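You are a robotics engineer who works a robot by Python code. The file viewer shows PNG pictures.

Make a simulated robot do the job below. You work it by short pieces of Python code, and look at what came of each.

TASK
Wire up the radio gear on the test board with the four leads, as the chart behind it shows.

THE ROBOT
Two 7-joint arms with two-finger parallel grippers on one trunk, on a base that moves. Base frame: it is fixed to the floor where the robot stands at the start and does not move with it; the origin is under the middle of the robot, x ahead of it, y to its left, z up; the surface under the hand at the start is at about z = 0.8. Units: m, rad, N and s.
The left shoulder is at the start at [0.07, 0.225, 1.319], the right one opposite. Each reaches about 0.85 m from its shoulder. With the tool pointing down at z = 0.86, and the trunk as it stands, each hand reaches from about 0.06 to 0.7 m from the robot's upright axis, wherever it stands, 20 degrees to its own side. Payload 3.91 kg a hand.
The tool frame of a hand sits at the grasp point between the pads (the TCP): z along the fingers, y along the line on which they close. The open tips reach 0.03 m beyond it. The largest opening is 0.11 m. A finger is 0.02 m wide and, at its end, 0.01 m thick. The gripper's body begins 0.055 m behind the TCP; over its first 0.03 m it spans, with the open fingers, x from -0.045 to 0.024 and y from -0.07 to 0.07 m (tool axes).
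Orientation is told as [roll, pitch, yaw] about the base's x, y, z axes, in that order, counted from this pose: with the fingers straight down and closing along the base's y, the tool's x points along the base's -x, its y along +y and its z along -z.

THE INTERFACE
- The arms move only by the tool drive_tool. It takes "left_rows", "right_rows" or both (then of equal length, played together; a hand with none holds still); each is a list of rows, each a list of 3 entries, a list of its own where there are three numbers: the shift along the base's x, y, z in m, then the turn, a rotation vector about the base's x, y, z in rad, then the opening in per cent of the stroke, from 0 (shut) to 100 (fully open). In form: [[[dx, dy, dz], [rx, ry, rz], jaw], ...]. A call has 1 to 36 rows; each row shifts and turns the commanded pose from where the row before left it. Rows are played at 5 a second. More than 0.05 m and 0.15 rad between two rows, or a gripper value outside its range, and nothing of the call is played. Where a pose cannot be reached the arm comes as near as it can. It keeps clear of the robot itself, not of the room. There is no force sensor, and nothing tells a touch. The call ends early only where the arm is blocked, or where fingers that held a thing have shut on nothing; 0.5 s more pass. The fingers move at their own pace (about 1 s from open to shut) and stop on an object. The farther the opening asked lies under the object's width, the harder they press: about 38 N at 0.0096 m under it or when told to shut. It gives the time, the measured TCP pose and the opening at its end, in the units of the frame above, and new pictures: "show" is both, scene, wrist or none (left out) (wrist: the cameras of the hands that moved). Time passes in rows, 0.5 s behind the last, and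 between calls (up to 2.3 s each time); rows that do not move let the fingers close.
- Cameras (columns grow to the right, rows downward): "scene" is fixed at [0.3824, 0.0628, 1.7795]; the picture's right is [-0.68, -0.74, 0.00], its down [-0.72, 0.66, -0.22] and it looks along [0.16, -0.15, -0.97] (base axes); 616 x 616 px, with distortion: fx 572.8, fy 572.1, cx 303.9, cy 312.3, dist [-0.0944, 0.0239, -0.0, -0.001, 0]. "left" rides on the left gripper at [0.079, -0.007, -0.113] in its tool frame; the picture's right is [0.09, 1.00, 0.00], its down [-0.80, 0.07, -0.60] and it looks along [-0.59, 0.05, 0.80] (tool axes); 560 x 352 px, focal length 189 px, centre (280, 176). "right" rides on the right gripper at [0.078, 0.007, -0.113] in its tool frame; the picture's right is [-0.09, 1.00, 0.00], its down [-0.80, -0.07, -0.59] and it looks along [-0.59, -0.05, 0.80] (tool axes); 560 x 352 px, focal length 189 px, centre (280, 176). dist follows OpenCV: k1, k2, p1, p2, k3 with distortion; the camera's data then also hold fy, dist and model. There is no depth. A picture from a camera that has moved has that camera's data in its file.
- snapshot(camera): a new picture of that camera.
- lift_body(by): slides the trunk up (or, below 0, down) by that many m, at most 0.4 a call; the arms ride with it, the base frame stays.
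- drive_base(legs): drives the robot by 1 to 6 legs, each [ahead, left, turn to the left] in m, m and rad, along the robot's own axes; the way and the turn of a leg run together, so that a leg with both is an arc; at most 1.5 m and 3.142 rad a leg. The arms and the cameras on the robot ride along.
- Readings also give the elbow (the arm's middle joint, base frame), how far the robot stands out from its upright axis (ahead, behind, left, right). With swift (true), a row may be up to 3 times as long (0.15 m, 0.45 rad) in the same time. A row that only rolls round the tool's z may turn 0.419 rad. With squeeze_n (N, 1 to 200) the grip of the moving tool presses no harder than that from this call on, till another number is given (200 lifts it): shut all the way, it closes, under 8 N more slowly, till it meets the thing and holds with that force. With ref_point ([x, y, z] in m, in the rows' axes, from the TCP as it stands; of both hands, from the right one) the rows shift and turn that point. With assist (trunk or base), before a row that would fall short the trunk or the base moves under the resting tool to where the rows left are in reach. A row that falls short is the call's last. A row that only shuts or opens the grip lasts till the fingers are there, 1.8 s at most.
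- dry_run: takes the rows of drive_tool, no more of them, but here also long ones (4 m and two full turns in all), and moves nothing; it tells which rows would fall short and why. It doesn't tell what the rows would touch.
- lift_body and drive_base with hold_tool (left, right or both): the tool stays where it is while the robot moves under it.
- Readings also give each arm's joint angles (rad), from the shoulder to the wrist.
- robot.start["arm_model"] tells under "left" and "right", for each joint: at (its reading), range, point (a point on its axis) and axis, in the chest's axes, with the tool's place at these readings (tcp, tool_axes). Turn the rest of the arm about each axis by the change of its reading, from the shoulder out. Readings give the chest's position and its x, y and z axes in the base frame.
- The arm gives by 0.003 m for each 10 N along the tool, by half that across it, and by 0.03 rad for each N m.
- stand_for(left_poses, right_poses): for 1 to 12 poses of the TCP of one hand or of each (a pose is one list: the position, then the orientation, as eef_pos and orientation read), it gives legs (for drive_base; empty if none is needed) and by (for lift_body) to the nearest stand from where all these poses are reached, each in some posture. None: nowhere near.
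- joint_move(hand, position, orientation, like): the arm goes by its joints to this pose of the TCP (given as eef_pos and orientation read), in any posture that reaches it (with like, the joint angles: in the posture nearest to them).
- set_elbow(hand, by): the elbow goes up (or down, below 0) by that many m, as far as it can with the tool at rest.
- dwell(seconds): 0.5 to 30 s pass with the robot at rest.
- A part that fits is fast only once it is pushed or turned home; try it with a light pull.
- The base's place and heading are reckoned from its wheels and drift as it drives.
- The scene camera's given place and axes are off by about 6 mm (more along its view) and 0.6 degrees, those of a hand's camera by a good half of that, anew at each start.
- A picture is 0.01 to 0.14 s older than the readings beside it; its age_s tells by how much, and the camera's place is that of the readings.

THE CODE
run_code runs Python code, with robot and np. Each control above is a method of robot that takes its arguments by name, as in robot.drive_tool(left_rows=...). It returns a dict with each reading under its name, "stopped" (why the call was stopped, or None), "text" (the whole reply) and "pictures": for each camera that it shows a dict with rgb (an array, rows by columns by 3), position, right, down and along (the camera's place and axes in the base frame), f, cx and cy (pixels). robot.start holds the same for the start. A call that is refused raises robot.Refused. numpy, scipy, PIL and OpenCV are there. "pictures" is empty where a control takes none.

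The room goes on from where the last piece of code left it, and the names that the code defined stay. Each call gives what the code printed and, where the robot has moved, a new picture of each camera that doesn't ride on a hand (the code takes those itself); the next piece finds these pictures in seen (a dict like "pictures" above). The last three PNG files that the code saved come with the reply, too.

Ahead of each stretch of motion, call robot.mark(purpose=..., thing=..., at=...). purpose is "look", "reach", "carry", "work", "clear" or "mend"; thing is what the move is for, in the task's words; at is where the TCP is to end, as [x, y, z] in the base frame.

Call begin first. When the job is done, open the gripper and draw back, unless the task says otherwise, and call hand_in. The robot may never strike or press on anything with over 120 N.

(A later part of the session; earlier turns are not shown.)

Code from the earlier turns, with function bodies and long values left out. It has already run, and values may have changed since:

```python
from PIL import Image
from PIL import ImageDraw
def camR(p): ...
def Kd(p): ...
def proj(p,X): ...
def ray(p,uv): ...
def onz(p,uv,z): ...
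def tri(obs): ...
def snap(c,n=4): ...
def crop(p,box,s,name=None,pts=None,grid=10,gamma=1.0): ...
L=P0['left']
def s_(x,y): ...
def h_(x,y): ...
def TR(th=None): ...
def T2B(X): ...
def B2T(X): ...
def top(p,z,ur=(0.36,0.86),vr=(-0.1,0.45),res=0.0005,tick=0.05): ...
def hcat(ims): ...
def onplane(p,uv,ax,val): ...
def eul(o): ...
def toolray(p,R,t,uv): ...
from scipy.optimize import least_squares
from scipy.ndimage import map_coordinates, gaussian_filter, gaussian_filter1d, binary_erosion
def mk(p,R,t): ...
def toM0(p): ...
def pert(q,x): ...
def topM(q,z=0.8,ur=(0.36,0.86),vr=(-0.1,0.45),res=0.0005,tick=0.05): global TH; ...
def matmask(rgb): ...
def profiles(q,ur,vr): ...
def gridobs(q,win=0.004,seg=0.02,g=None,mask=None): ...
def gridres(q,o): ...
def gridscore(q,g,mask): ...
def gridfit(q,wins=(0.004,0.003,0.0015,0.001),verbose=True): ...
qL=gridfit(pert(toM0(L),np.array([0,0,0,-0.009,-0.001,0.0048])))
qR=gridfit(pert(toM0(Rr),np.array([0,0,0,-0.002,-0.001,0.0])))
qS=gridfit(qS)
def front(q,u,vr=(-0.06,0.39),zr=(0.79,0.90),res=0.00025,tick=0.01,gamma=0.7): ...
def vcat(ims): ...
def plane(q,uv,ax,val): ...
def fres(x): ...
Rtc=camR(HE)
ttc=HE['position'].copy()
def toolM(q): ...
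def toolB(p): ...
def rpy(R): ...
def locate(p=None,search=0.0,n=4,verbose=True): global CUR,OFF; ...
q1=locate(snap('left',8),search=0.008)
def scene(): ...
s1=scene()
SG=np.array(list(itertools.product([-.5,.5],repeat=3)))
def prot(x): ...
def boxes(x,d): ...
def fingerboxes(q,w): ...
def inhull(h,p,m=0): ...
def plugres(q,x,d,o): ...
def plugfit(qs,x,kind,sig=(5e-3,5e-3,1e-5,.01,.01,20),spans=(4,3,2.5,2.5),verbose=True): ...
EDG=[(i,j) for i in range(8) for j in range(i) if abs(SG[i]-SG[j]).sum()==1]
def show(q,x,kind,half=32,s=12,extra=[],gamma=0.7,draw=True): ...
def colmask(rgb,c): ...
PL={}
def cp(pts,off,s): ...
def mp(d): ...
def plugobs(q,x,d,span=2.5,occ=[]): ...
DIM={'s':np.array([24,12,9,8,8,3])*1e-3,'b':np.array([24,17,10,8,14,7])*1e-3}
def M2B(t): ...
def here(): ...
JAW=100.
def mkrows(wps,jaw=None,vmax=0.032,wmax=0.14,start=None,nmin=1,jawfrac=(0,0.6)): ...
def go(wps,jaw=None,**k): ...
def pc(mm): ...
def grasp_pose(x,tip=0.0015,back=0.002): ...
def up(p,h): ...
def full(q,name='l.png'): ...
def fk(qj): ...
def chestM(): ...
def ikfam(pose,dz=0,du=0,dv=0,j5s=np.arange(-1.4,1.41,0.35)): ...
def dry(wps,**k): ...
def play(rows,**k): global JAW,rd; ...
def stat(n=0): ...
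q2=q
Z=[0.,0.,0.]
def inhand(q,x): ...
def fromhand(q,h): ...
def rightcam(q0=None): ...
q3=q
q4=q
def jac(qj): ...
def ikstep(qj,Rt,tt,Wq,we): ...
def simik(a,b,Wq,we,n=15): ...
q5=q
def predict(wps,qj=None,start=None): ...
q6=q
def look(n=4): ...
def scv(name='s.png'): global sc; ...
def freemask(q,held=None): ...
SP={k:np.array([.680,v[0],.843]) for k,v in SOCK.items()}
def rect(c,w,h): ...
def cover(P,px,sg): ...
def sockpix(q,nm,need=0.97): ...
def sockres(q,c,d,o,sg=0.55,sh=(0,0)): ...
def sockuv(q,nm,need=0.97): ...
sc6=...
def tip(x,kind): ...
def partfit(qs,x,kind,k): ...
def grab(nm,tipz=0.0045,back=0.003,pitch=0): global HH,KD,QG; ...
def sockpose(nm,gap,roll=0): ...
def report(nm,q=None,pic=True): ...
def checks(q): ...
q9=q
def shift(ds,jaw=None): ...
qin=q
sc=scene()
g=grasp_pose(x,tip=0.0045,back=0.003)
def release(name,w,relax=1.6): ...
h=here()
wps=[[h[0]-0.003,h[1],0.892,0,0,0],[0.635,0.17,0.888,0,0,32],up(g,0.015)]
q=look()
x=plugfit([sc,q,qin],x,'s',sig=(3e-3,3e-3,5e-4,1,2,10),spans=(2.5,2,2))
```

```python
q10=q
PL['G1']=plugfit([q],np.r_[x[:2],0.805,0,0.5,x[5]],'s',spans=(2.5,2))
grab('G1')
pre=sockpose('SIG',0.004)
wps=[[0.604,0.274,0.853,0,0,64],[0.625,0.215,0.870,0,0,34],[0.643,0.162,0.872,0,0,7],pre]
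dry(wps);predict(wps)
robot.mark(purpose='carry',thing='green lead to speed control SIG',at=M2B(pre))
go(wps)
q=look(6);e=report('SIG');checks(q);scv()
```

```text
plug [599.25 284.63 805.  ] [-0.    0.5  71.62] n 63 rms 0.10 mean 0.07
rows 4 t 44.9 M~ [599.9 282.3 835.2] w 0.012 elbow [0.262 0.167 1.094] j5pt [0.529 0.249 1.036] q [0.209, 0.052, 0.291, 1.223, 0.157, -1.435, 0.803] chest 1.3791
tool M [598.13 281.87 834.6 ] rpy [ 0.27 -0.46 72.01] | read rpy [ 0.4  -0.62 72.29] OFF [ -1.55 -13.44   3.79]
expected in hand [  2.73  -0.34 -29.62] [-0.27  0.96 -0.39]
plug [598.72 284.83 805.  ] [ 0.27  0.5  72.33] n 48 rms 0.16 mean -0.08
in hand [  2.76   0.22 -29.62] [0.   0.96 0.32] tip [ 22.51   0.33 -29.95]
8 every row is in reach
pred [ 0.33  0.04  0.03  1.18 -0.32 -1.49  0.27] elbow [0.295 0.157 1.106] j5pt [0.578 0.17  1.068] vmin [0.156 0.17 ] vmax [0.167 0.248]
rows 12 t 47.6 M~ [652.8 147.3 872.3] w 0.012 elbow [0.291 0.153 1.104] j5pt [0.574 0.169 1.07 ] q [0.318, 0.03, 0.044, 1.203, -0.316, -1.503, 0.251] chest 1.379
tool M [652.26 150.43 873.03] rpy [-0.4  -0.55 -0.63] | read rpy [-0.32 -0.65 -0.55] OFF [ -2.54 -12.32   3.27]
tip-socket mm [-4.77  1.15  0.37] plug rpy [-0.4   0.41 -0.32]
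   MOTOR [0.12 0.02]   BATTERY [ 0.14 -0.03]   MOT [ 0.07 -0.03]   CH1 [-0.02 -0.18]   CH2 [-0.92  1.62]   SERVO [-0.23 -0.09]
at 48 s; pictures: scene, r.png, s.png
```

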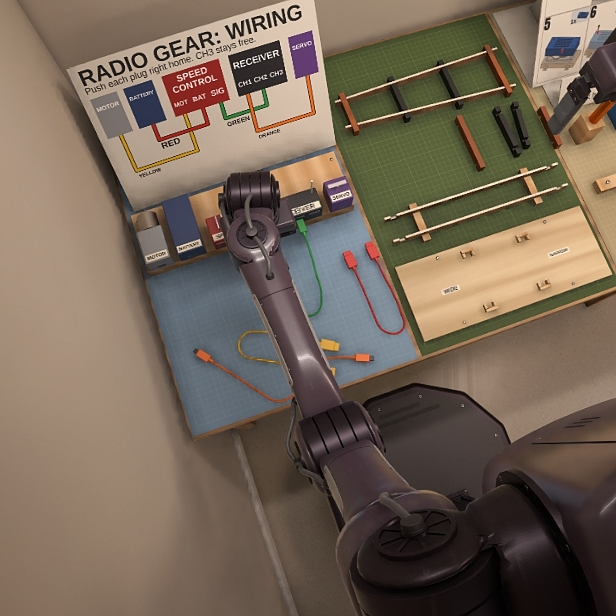

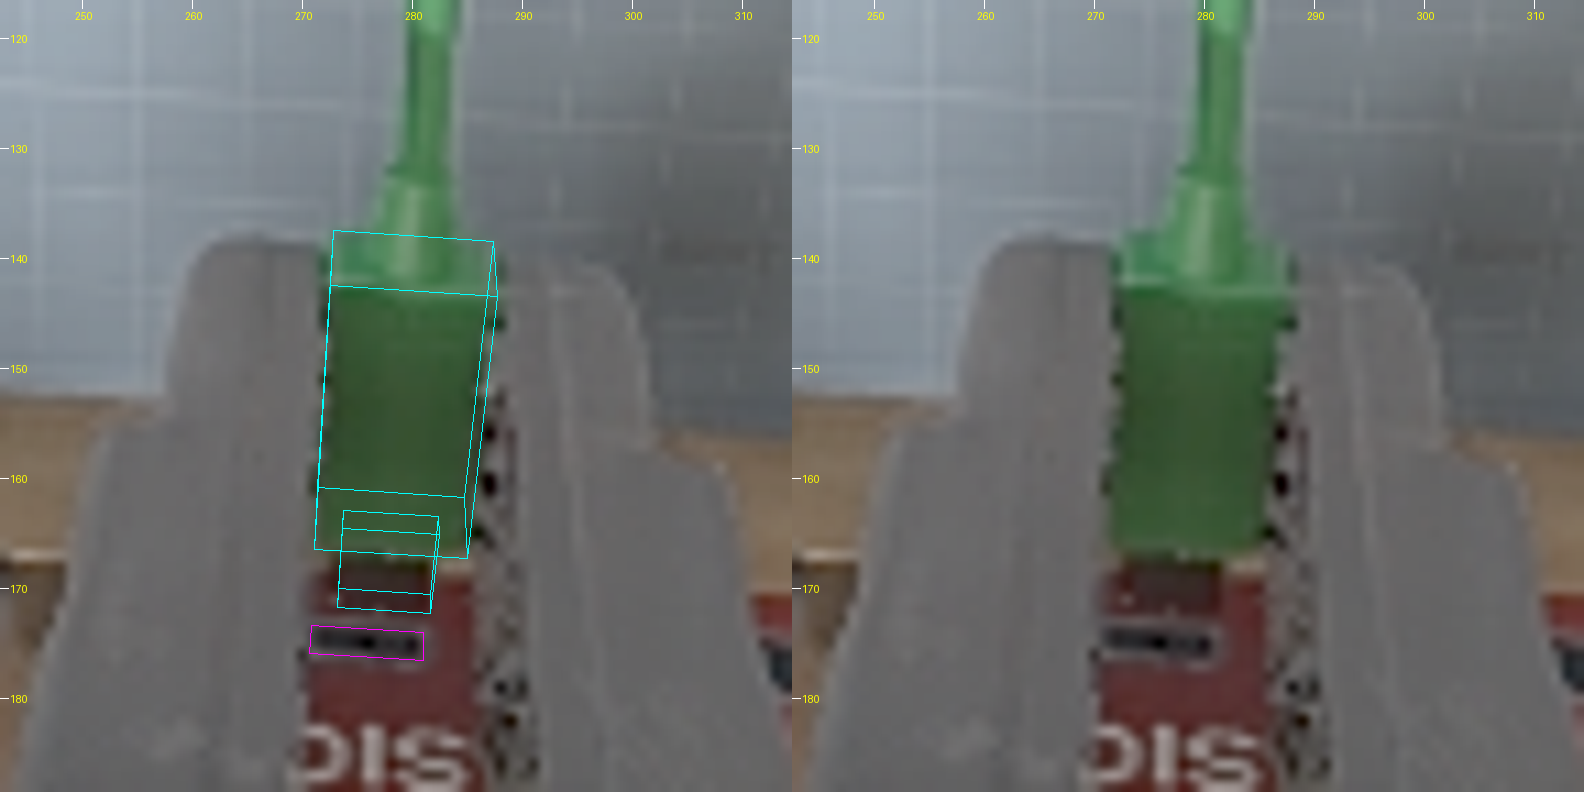

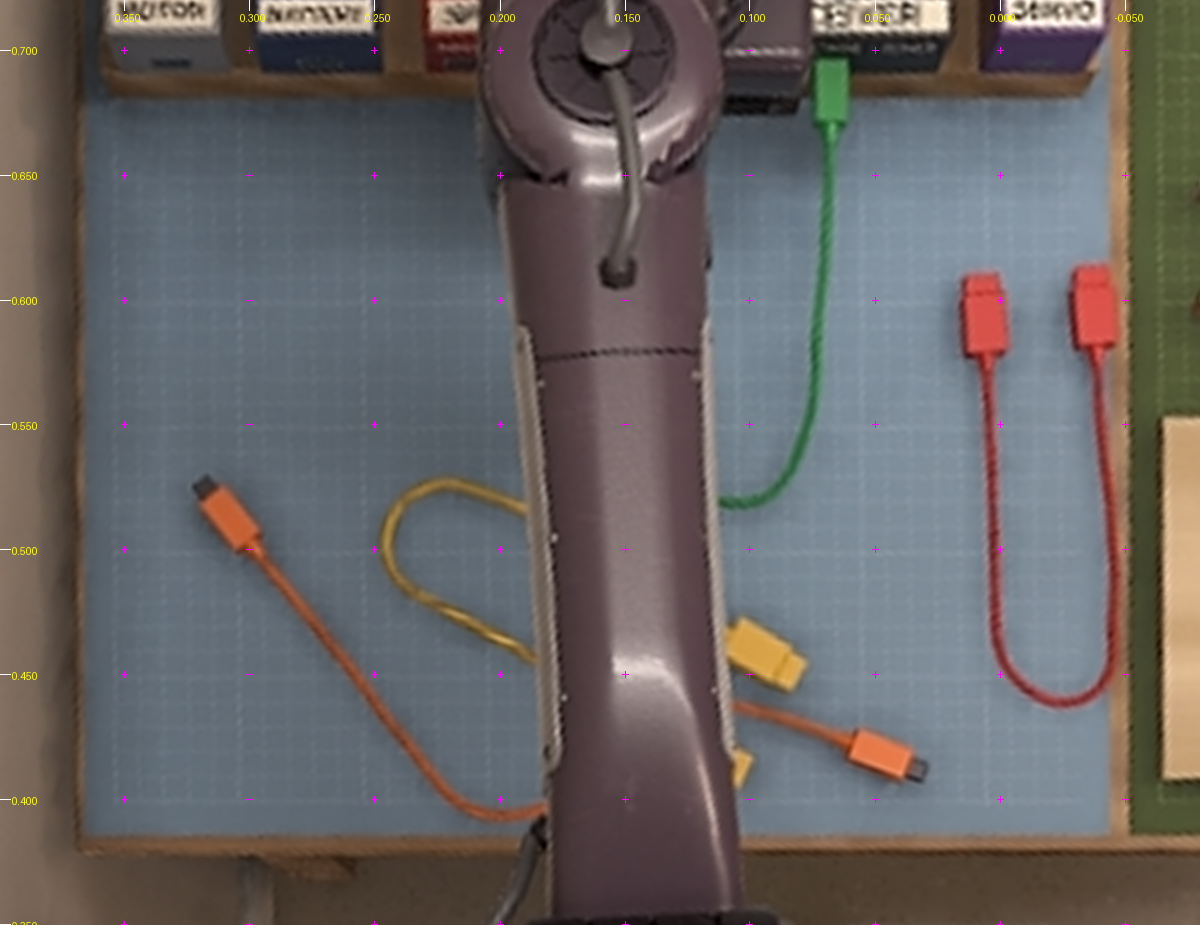

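```python
def shiftr(ds,rot=(0,0,0)):
    rows=[[T2B(np.array(d)*1e-3).tolist(),Z,JAW] for d in ds]
    rv=np.radians(np.array(rot,float));arm=tip(HH,KD)
    rows[0][1]=T2B(rv).tolist();rows[0][0]=(np.array(rows[0][0])-T2B(np.cross(rv,arm))).tolist()
    return play(rows)
def start_in(nm,what,e,dv,dz,rot=(0,0,0),to=3.0):
    global CU
    robot.mark(purpose='work',thing=what,at=M2B(sockpose(nm,-0.0084)))
    D=to-e[0]*1e3;CU=to
    shiftr([[D*0.2,dv,dz]]+[[D*0.2,0,0]]*4,rot)
    q=look(6);return report(nm)
e=start_in('SIG','green plug into speed control SIG',e,-0.9,-0.1,rot=(0.3,-0.5,0.4))
```

```text
rows 5 t 48.8 M~ [659.  148.5 872.3] w 0.012 elbow [0.294 0.156 1.106] j5pt [0.577 0.168 1.07 ] q [0.335, 0.035, 0.026, 1.178, -0.302, -1.487, 0.262] chest 1.379
tool M [657.82 149.28 872.38] rpy [-0.05 -1.05 -0.06] | read rpy [-0.01 -1.13  0.12] OFF [ -3.24 -11.89   3.11]
tip-socket mm [ 1.04  0.4  -0.07] plug rpy [-0.06 -0.09  0.26]
at 49 s; pictures: scene, r.png
```

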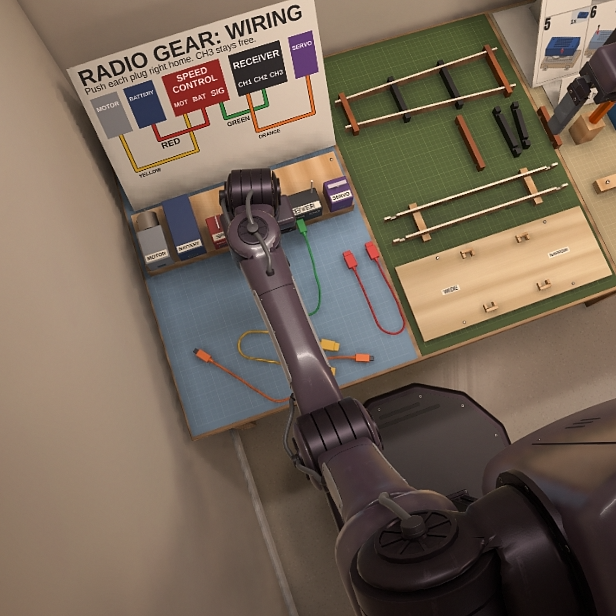

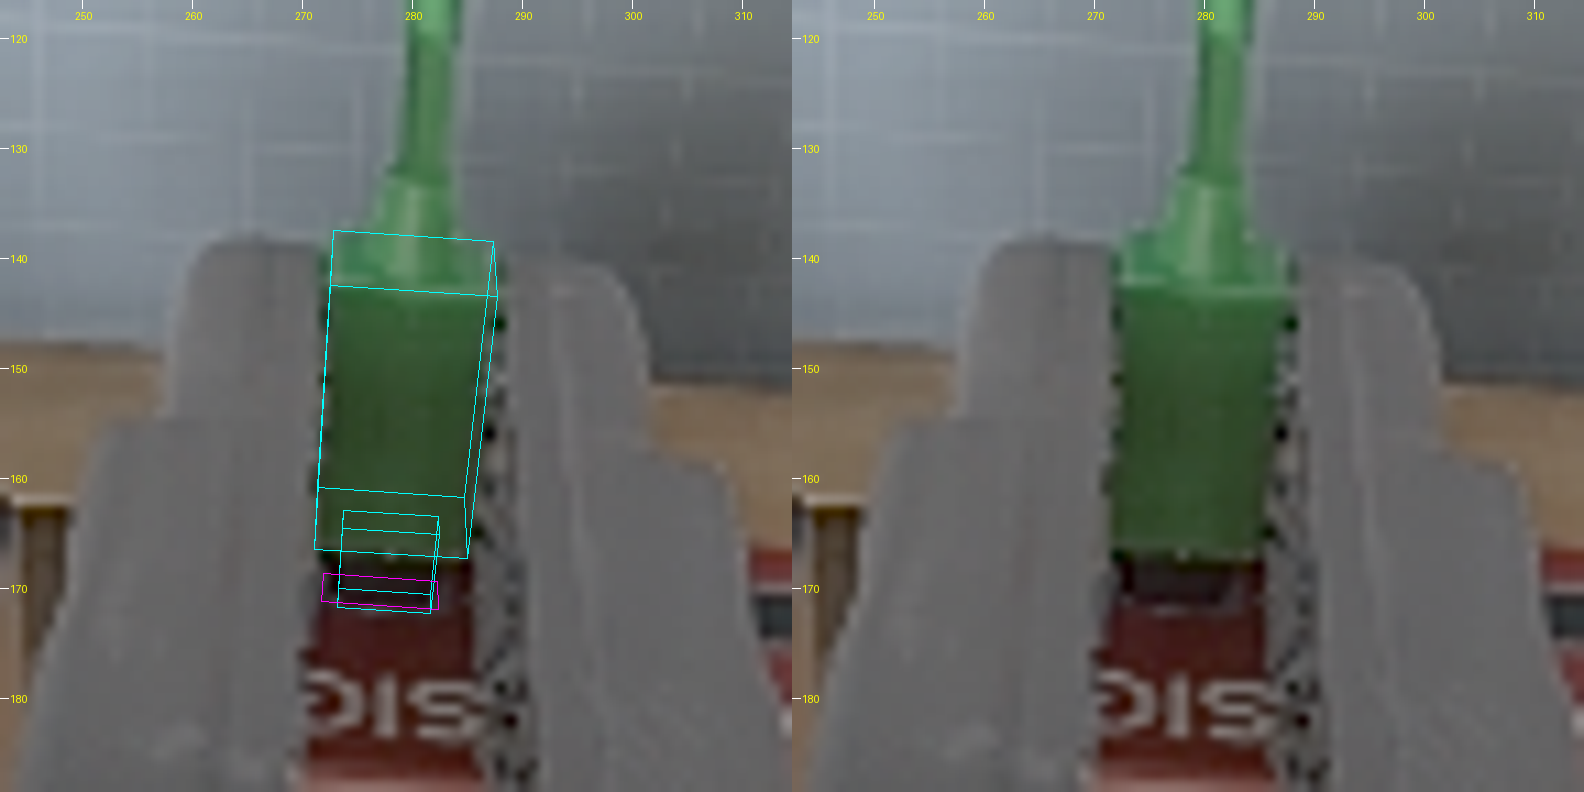

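```python
def push(nm,to,dv=0,dz=0,pic=True):
    global CU
    D=to-CU;n=max(2,int(np.ceil(abs(D)/(2.0 if D>0 else 2.6))));CU=to
    shift([[D/n,dv,dz]]+[[D/n,0,0]]*(n-1))
    q=look(6);return report(nm,pic=pic)
e=push('SIG',15.8,dv=-0.2)
```

```text
rows 7 t 50.4 M~ [664.3 149.2 872.6] w 0.012 elbow [0.305 0.157 1.112] j5pt [0.587 0.168 1.071] q [0.387, 0.037, 0.021, 1.103, -0.293, -1.485, 0.255] chest 1.3787
tool M [665.52 149.3  872.7 ] rpy [ 0.04 -0.02 -0.09] | read rpy [ 0.16 -0.09  0.11] OFF [ -3.14 -11.37   3.15]
tip-socket mm [ 8.21  0.46 -0.16] plug rpy [0.04 0.94 0.24]
at 51 s; pictures: scene, r.png
```

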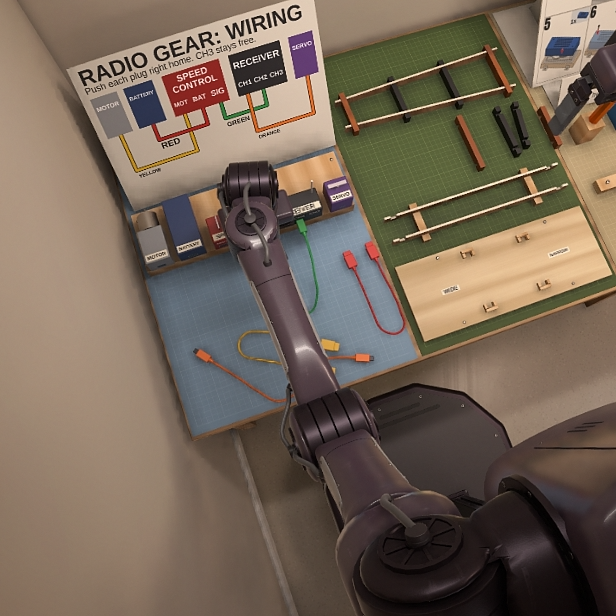

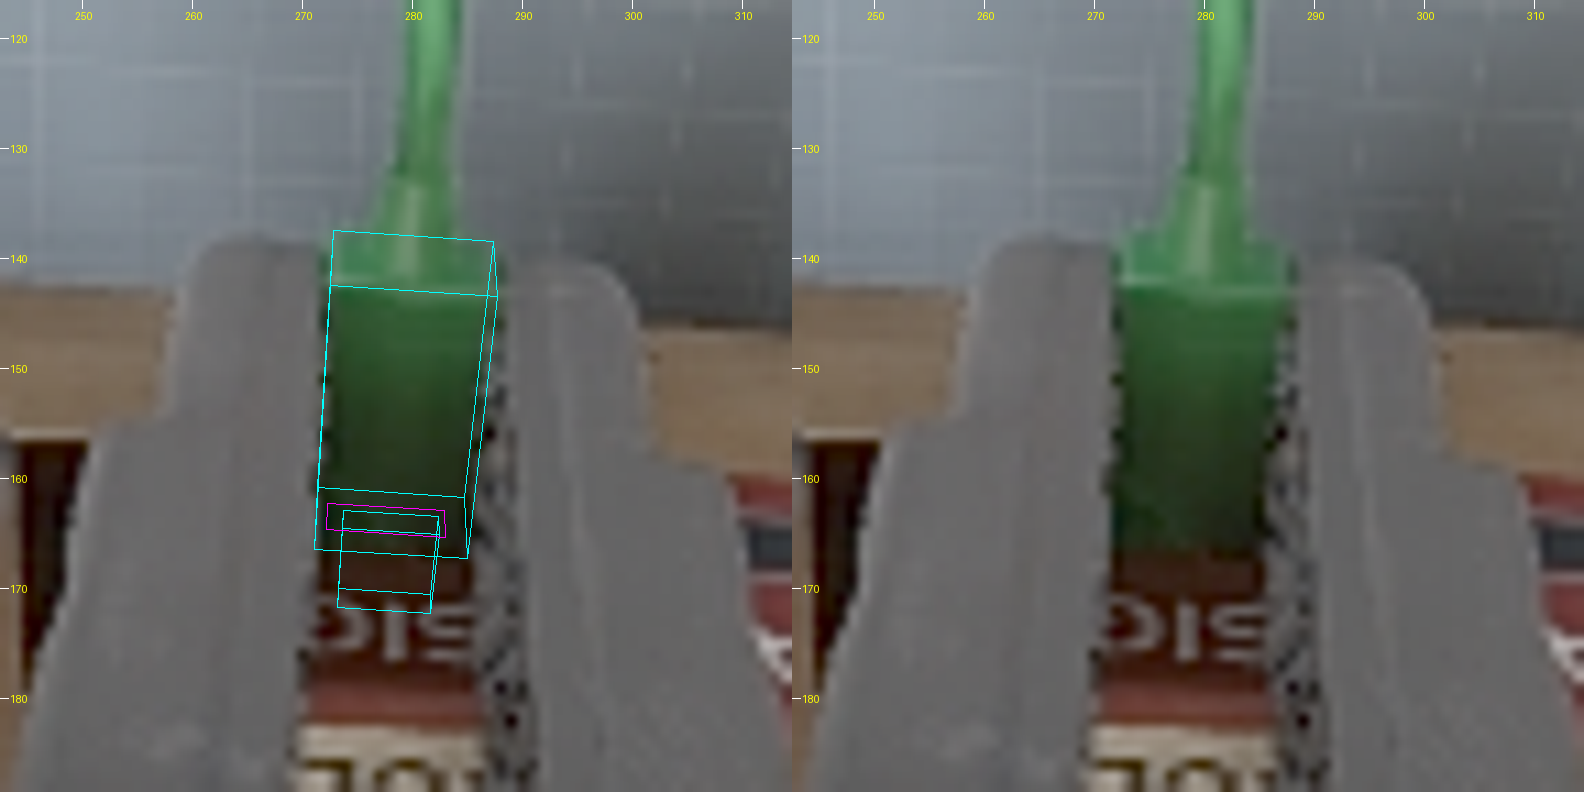

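```python
e=push('SIG',6.8,pic=False)
qin2=CUR
items=[('Y1',np.array([.4598,.0992,.805,0,0,-119.5]),[qL,q3,q4,q5]),('R1',np.array([.5897,.0067,.805,0,0,4.3]),[q1,q2,q4,q5,q6,q9,qin2]),('R2',np.array([.5928,-.037,.805,0,0,4.3]),[q1,q2,q4,q5,q6,q9,qin2]),('Y2',np.array([.4205,.1197,.805,0,0,-118]),[q4,q5])]
xs=[np.array(i[1]) for i in items];d=np.array([24,17,10,8,14,7])*1e-3
for it in range(4):
    os=[[plugobs(q_,x_,d,2.5,fingerboxes(q_,q_['w'])) for q_ in i[2]] for x_,i in zip(xs,items)]
    def un(y): return d+y[:6]*1e-3,[x_+y[6+6*i:12+6*i]*sc6 for i,x_ in enumerate(xs)]
    def f(y):
        dd,xx=un(y);return np.concatenate([plugres(q_,x_,dd,o) for x_,i,oo in zip(xx,items,os) for q_,o in zip(i[2],oo)]+[y*.05,np.array(xx)[:,3]])
    r=least_squares(f,np.zeros(6+6*len(xs)),loss='soft_l1',f_scale=.2);d,xs=un(r.x)
print(d*1e3,r.fun.std());print((np.array(xs)/sc6).round(2))
DIM['b']=d
for i,x_ in zip(items,xs): PL[i[0]]=x_
vcat([hcat([show(q3,PL['Y1'],'b',s=8),show(q4,PL['Y1'],'b',s=8),show(q4,PL['R1'],'b',s=8)]),hcat([show(q6,PL['R1'],'b',s=8),show(qin2,PL['R1'],'b',s=8),show(qin2,PL['R1'],'b',s=8,draw=False)])]).save('r.png')
full(qin2)
```

```text
rows 4 t 51.7 M~ [664.2 148.8 871.7] w 0.012 elbow [0.3   0.158 1.109] j5pt [0.583 0.169 1.07 ] q [0.354, 0.038, 0.021, 1.152, -0.297, -1.477, 0.26] chest 1.3798
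tool M [664.85 149.3  872.34] rpy [-0.02 -1.24 -0.04] | read rpy [ 0.05 -1.35  0.16] OFF [ -3.63 -11.73   3.56]
tip-socket mm [ 8.17  0.45 -0.04] plug rpy [-0.02 -0.28  0.29]
[23.4216 16.3211  9.1951  8.0414 13.2457  6.8641] 0.1398467223012684
[[ 459.29   98.18  804.7    -0.22   -0.11 -119.66]
 [ 589.81    6.57  804.89    0.92    0.79    3.79]
 [ 593.    -37.44  804.95   -0.4     0.57    3.88]
 [ 419.87  119.91  806.32    1.77   -1.17 -116.06]]
at 52 s; pictures: scene, r.png, l.png
```

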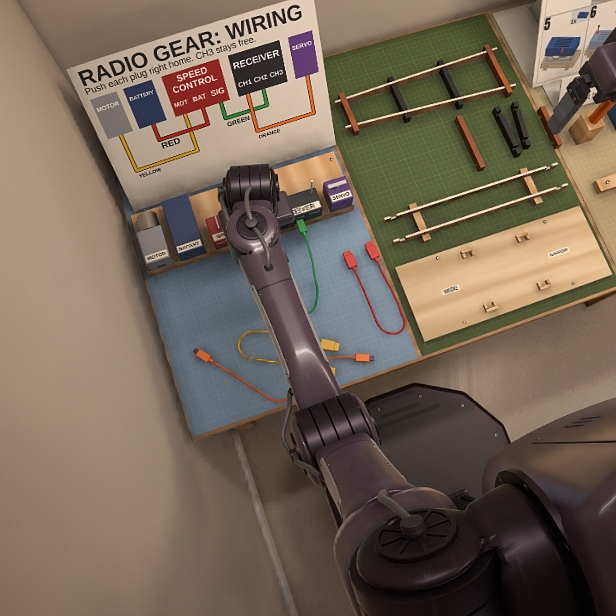

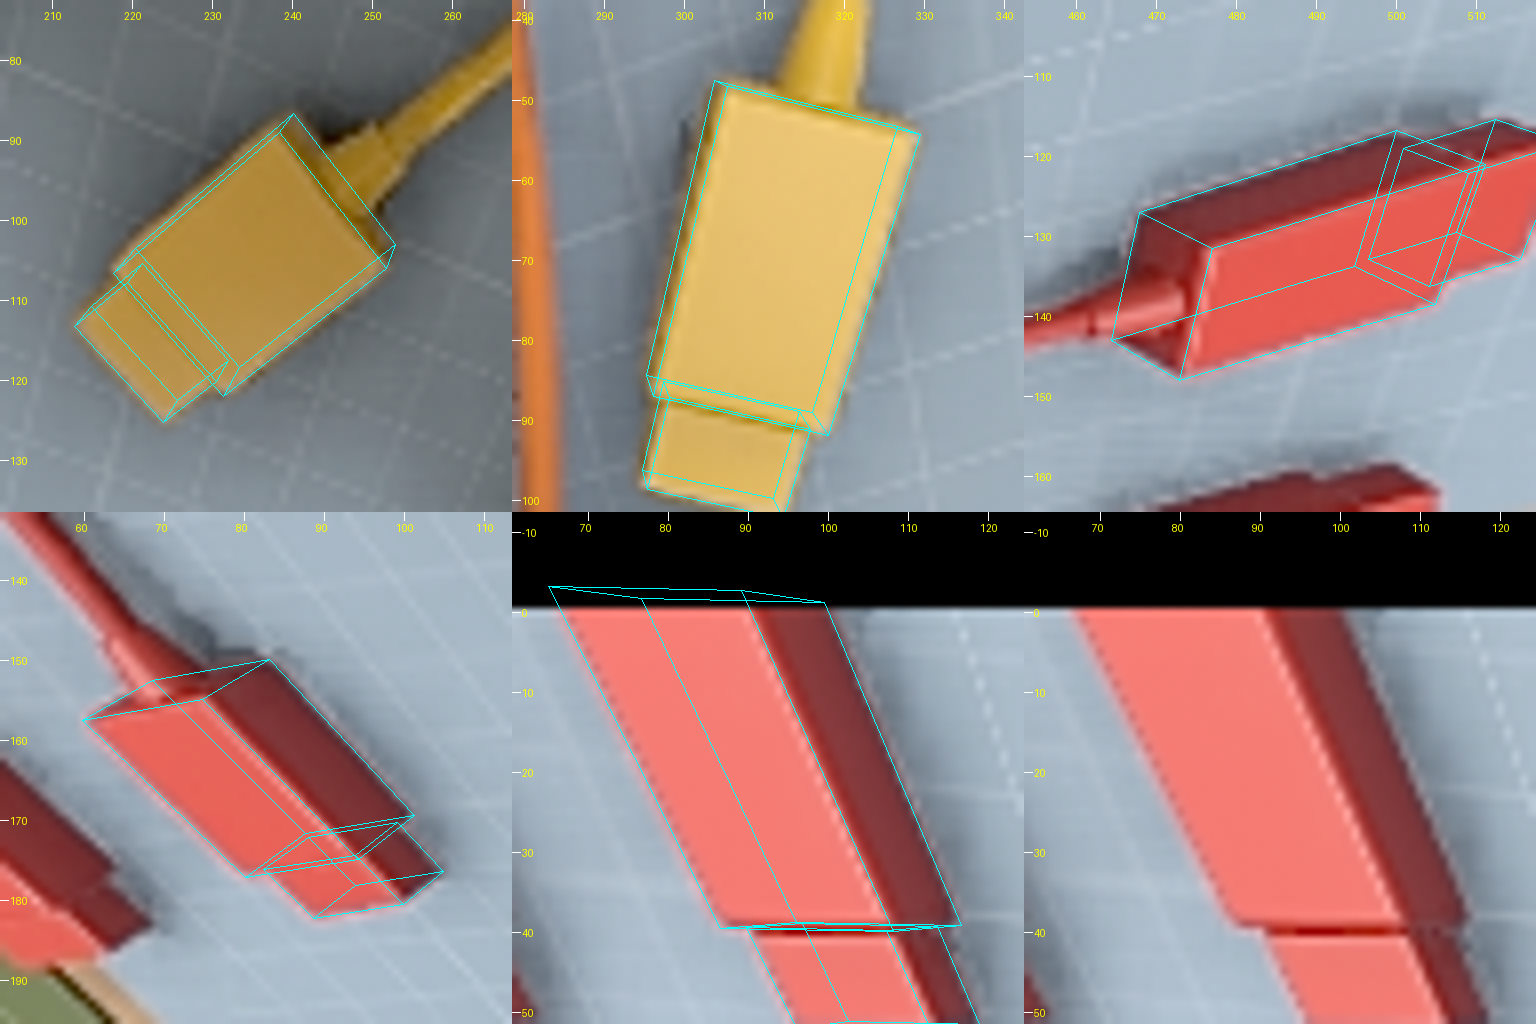

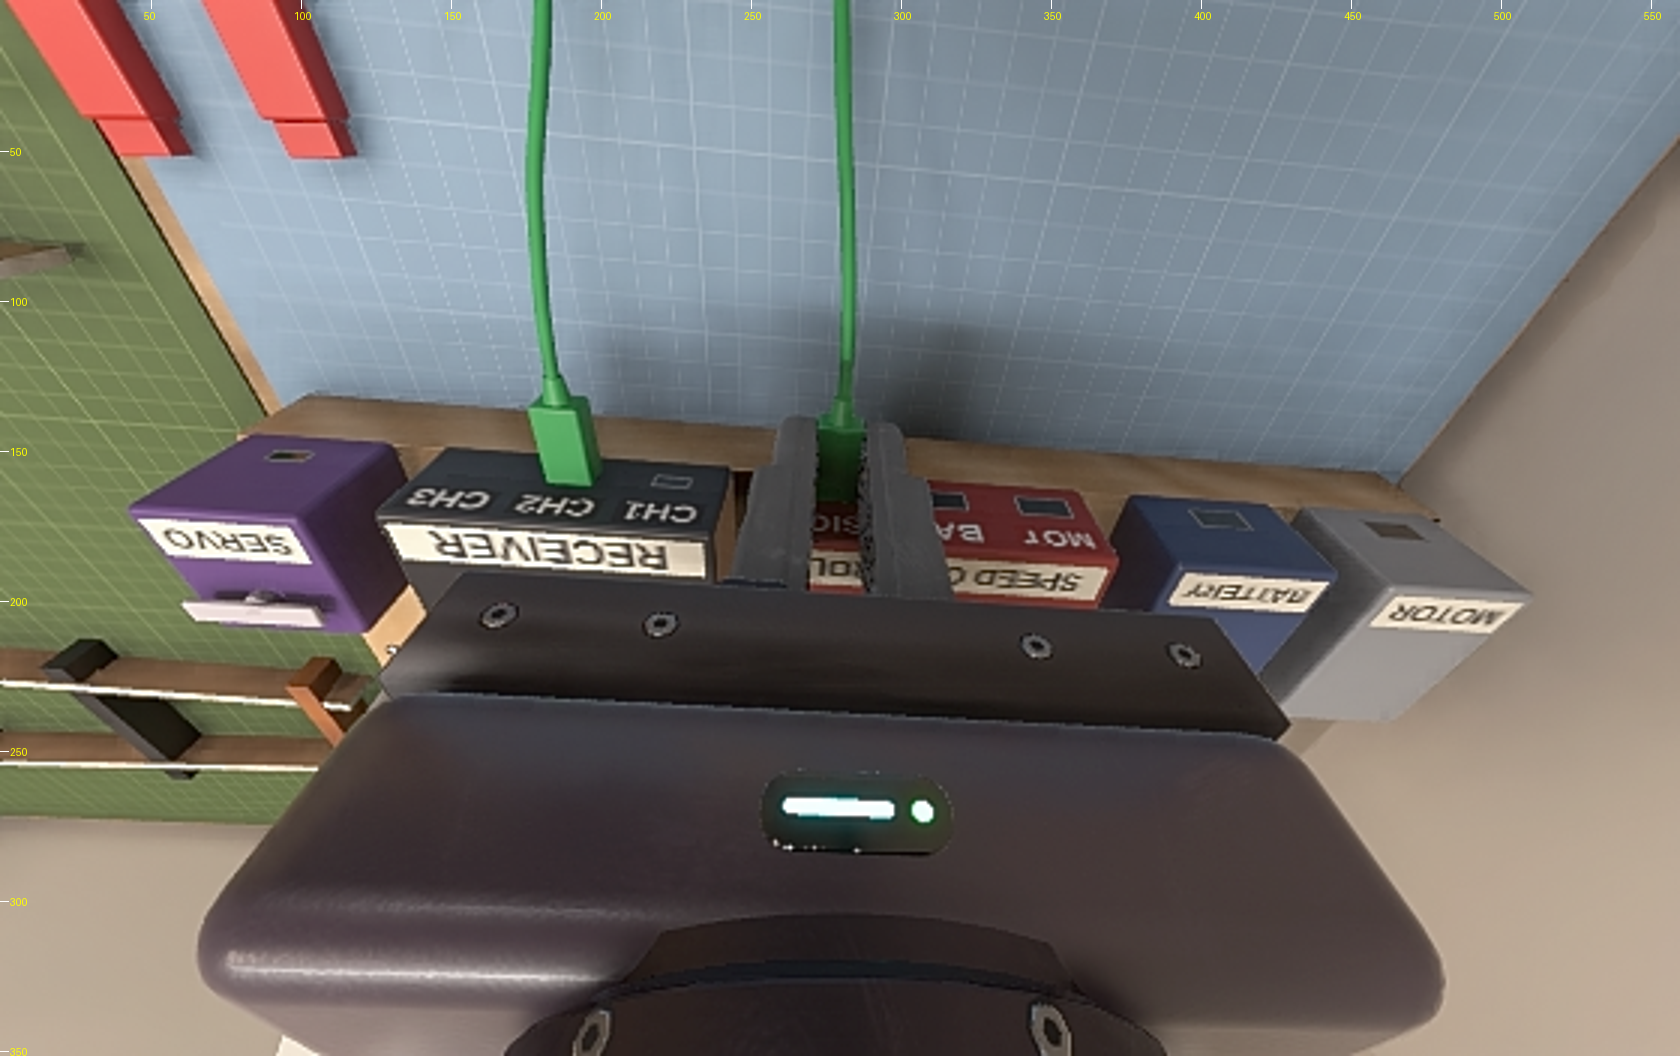

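```python
PL['Y1'][2]=.8048;PL['Y1'][3:5]=0
g=grasp_pose(PL['Y1'],tip=0.0045,back=0.003)
h=here()
wps=[[h[0]-0.003,h[1],0.892,0,0,-2],[0.56,0.128,0.888,0,0,-60],up(g,0.015)]
dry(wps+[g]);predict(wps)
release('green plug in SIG',22)
robot.mark(purpose='reach',thing='yellow lead, far plug',at=M2B(g))
go(wps)
q=look();full(q);q11=q
x=plugfit([q],PL['Y1'],'b',spans=(2.5,2,2))
hcat([show(q,x,'b',half=45,s=9),topM(q,0.802,ur=(0.39,0.51),vr=(0.03,0.16),res=0.00015,tick=0.01)]).save('r.png');scv()
```

```text
11 every row is in reach
pred [-0.12  0.18 -0.09  1.65 -1.25 -1.4  -0.74] elbow [0.162 0.196 1.087] j5pt [0.445 0.173 1.052] vmin [0.138 0.169] vmax [0.196 0.179]
rows 2 t 52.9 M~ [663.9 149.6 872.8] w 0.0216 elbow [0.299 0.157 1.109] j5pt [0.582 0.169 1.071] q [0.354, 0.038, 0.021, 1.152, -0.295, -1.473, 0.26] chest 1.3798
rows 18 t 57.0 M~ [460.8  99.7 851.1] w 0.0216 elbow [0.152 0.188 1.084] j5pt [0.436 0.172 1.052] q [-0.148, 0.148, -0.054, 1.682, -1.22, -1.424, -0.801] chest 1.3772
tool M [463.14 102.57 850.32] rpy [  -0.1     0.16 -119.83] | read rpy [   0.01    0.07 -119.61] OFF [-1.54 -8.28  4.12]
plug [459.21  98.04 804.8 ] [   0.     0.  -120.8] n 64 rms 0.17 mean 0.13
at 57 s; pictures: scene, l.png, r.png, s.png
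```

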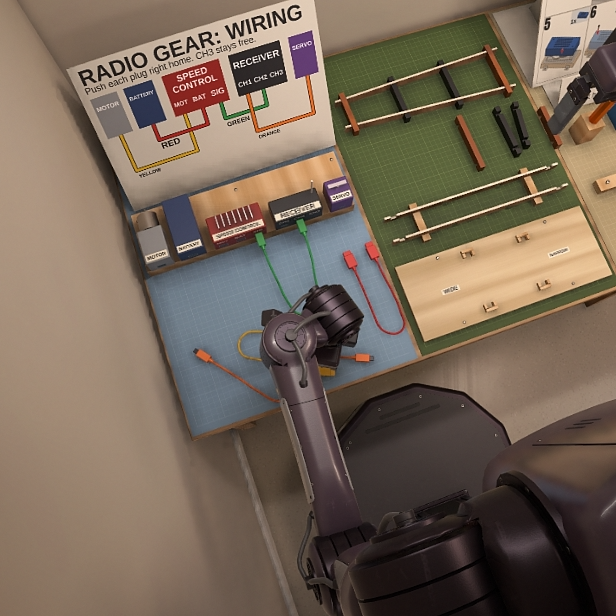

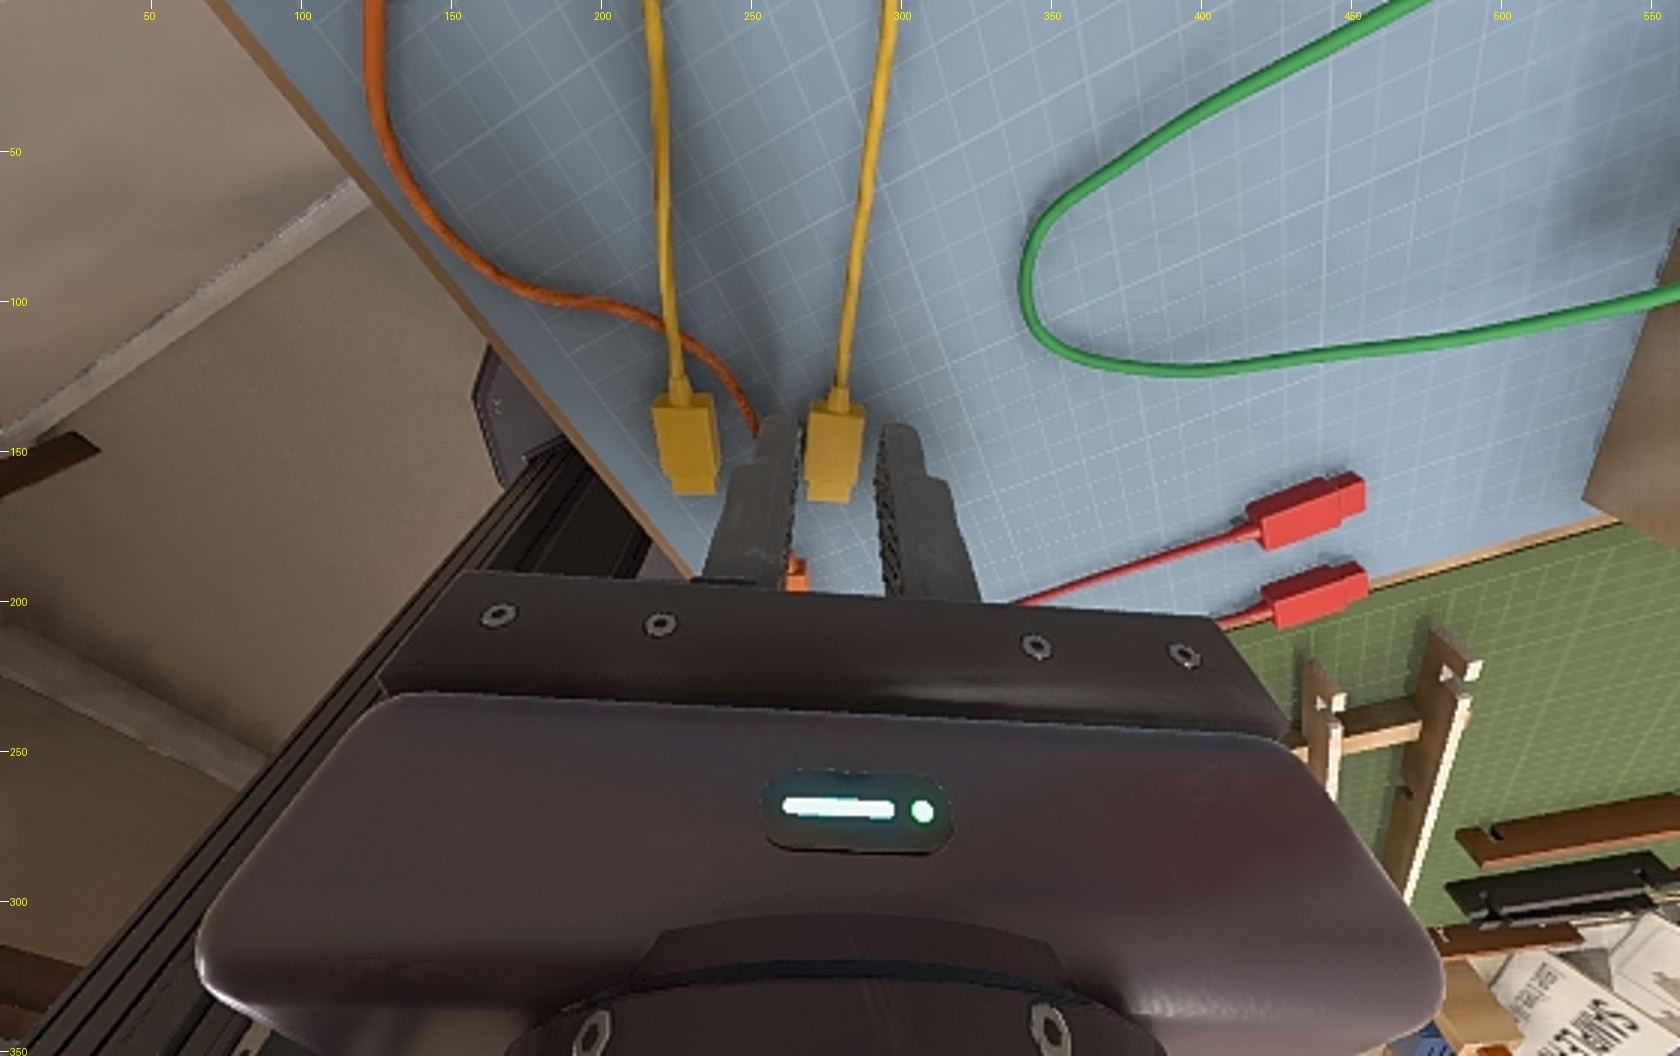

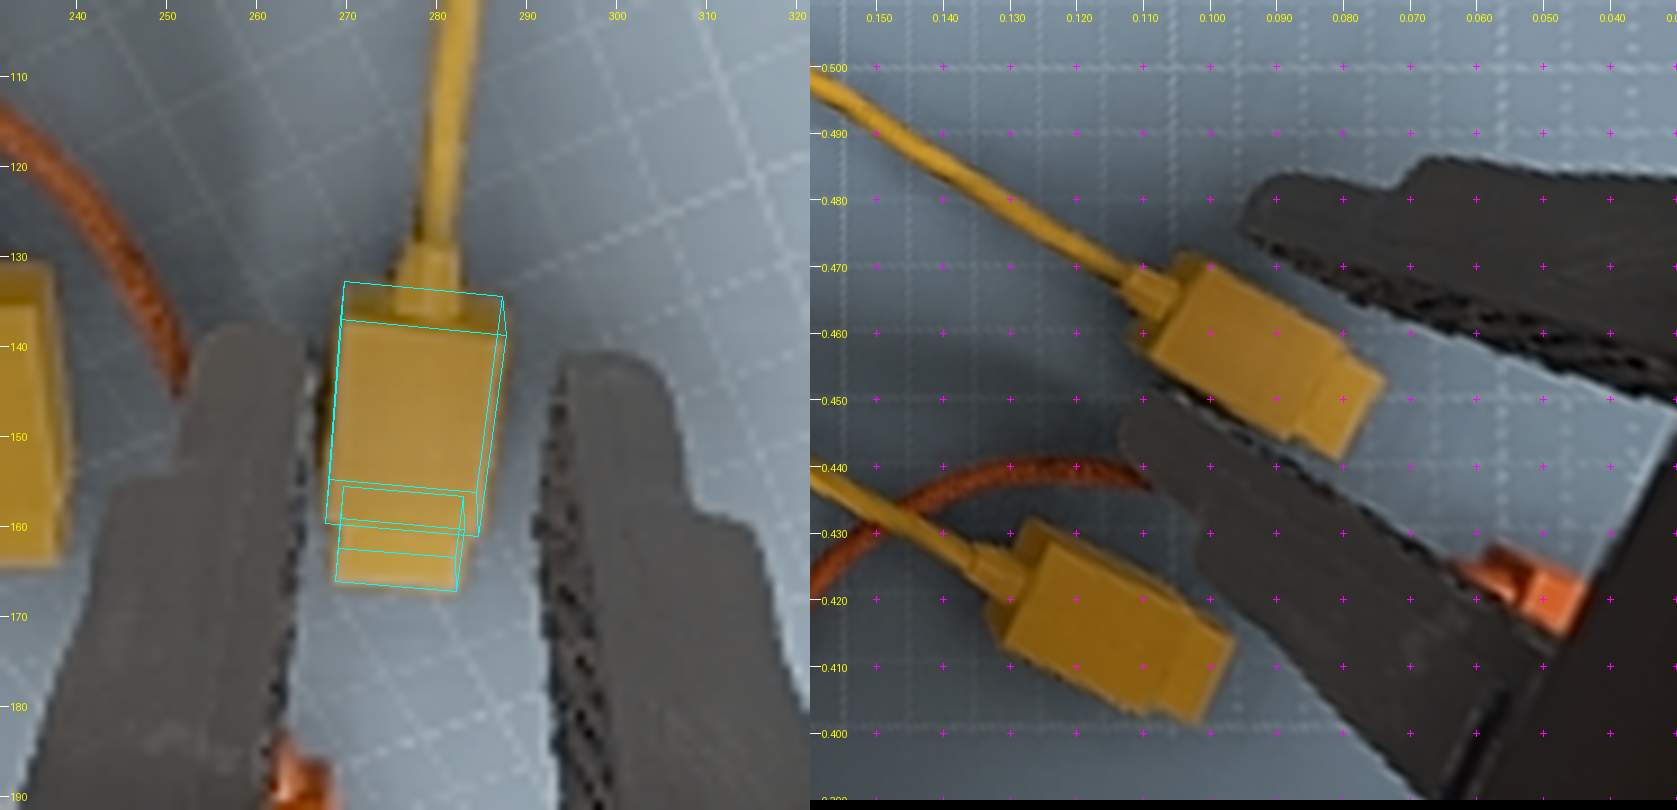

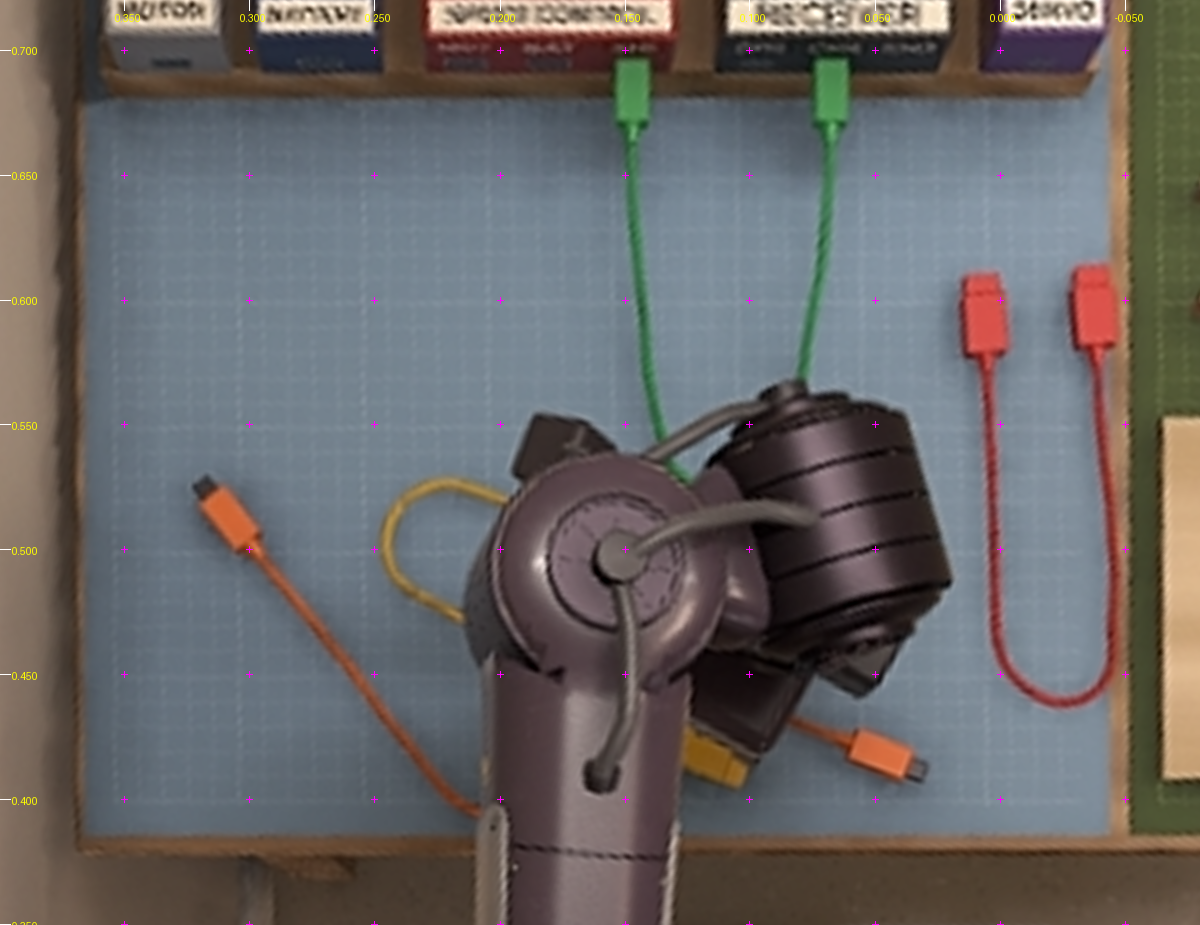

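```python
PL['Y1']=np.r_[x[:5],-120.2]
grab('Y1')
def wallprof(q_,z,ur):
    vs=np.arange(0.33,0.40,0.0002);us=np.arange(*ur,0.001);U,V=np.meshgrid(us,vs,indexing='ij')
    m=proj(q_,np.c_[U.ravel(),V.ravel(),np.full(U.size,z)])
    I=map_coordinates(q_['rgb'][...,2].astype(float),[m[:,1],m[:,0]],order=1,cval=np.nan).reshape(U.shape)
    I=I[~np.isnan(I).any(1)];return vs,I.mean(0),len(I)
im=Image.new('RGB',(1400,900),'white');d_=ImageDraw.Draw(im)
for v in range(330,400,5): d_.line([(v-330)*20,0,(v-330)*20,900],fill=(210,210,210));d_.text(((v-330)*20+2,2),str(v),fill='black')
for k,z in enumerate((0.08,0.09,0.10)):
  for q_,ur,c in ((qL,(0.28,0.40),'red'),(s1,(0.15,0.38),'blue'),(qR,(0.25,0.33),'green'),(q5,(0.1,0.25),'orange')):
    vs,y,n=wallprof(q_,z,ur)
    if n: y=(y-y.min())/(y.max()-y.min());d_.line([((v*1e3-330)*20,290+300*k-260*a) for v,a in zip(vs,y)],fill=c)
im.save('l.png')
def gripbox(q_,cam,hw=0.055):
    R,t=q_['tool'];b=(SG*[0.04,2*hw,0.045]+[0,0,-0.0775])@R.T+t
    c=proj(cam,b.mean(0))[0].round().astype(int);box=tuple(int(a) for a in (c[0]-55,c[1]-55,c[0]+55,c[1]+55));im=crop(cam,box,7,gamma=0.6);d=ImageDraw.Draw(im);P=(proj(cam,b)-box[:2]+.5)*7
    for i,j in EDG: d.line([*P[i],*P[j]],fill=(0,255,255))
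    return im
hcat([gripbox(qL,qS),gripbox(qL,qR)]).save('s.png')
ctn=mk(L,Rtc,ttc)
for xx in (0.018,0.02,0.022): print(xx,plane(ctn,[h_(465,571),h_(1213,615),h_(379,679),h_(1291,723)],0,xx).round(4).tolist())
```

```text
rows 4 t 58.9 M~ [458.7 103.  836.3] w 0.0158 elbow [0.156 0.212 1.089] j5pt [0.436 0.174 1.043] q [-0.138, 0.222, -0.14, 1.646, -1.14, -1.356, -0.801] chest 1.3777
tool M [459.08 102.02 835.46] rpy [  -0.47    0.13 -120.27] | read rpy [  -0.39   -0.07 -120.1 ] OFF [-0.95 -8.63  2.91]
expected in hand [  3.44   2.37 -30.64] [ 0.47 -0.13  0.07]
plug [457.29  99.23 804.82] [  -0.47   -0.   -119.87] n 55 rms 0.13 mean 0.06
in hand [  3.38   0.11 -30.63] [-0.   -0.13  0.4 ] tip [ 23.13   0.25 -30.59]
code49:8: RuntimeWarning: Mean of empty slice.
  I=I[~np.isnan(I).any(1)];return vs,I.mean(0),len(I)
numpy/_core/_methods.py:136: RuntimeWarning: invalid value encountered in divide
  ret = um.true_divide(
0.018 [[0.018, -0.0577, -0.0487], [0.018, 0.0588, -0.0487], [0.018, -0.0576, -0.0688], [0.018, 0.0585, -0.0686]]
0.02 [[0.02, -0.056, -0.0509], [0.02, 0.0566, -0.0508], [0.02, -0.0559, -0.0703], [0.02, 0.0563, -0.0701]]
0.022 [[0.022, -0.0543, -0.053], [0.022, 0.0544, -0.053], [0.022, -0.0542, -0.0717], [0.022, 0.0542, -0.0716]]
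at 59 s; pictures: scene, r.png, l.png, s.png
```

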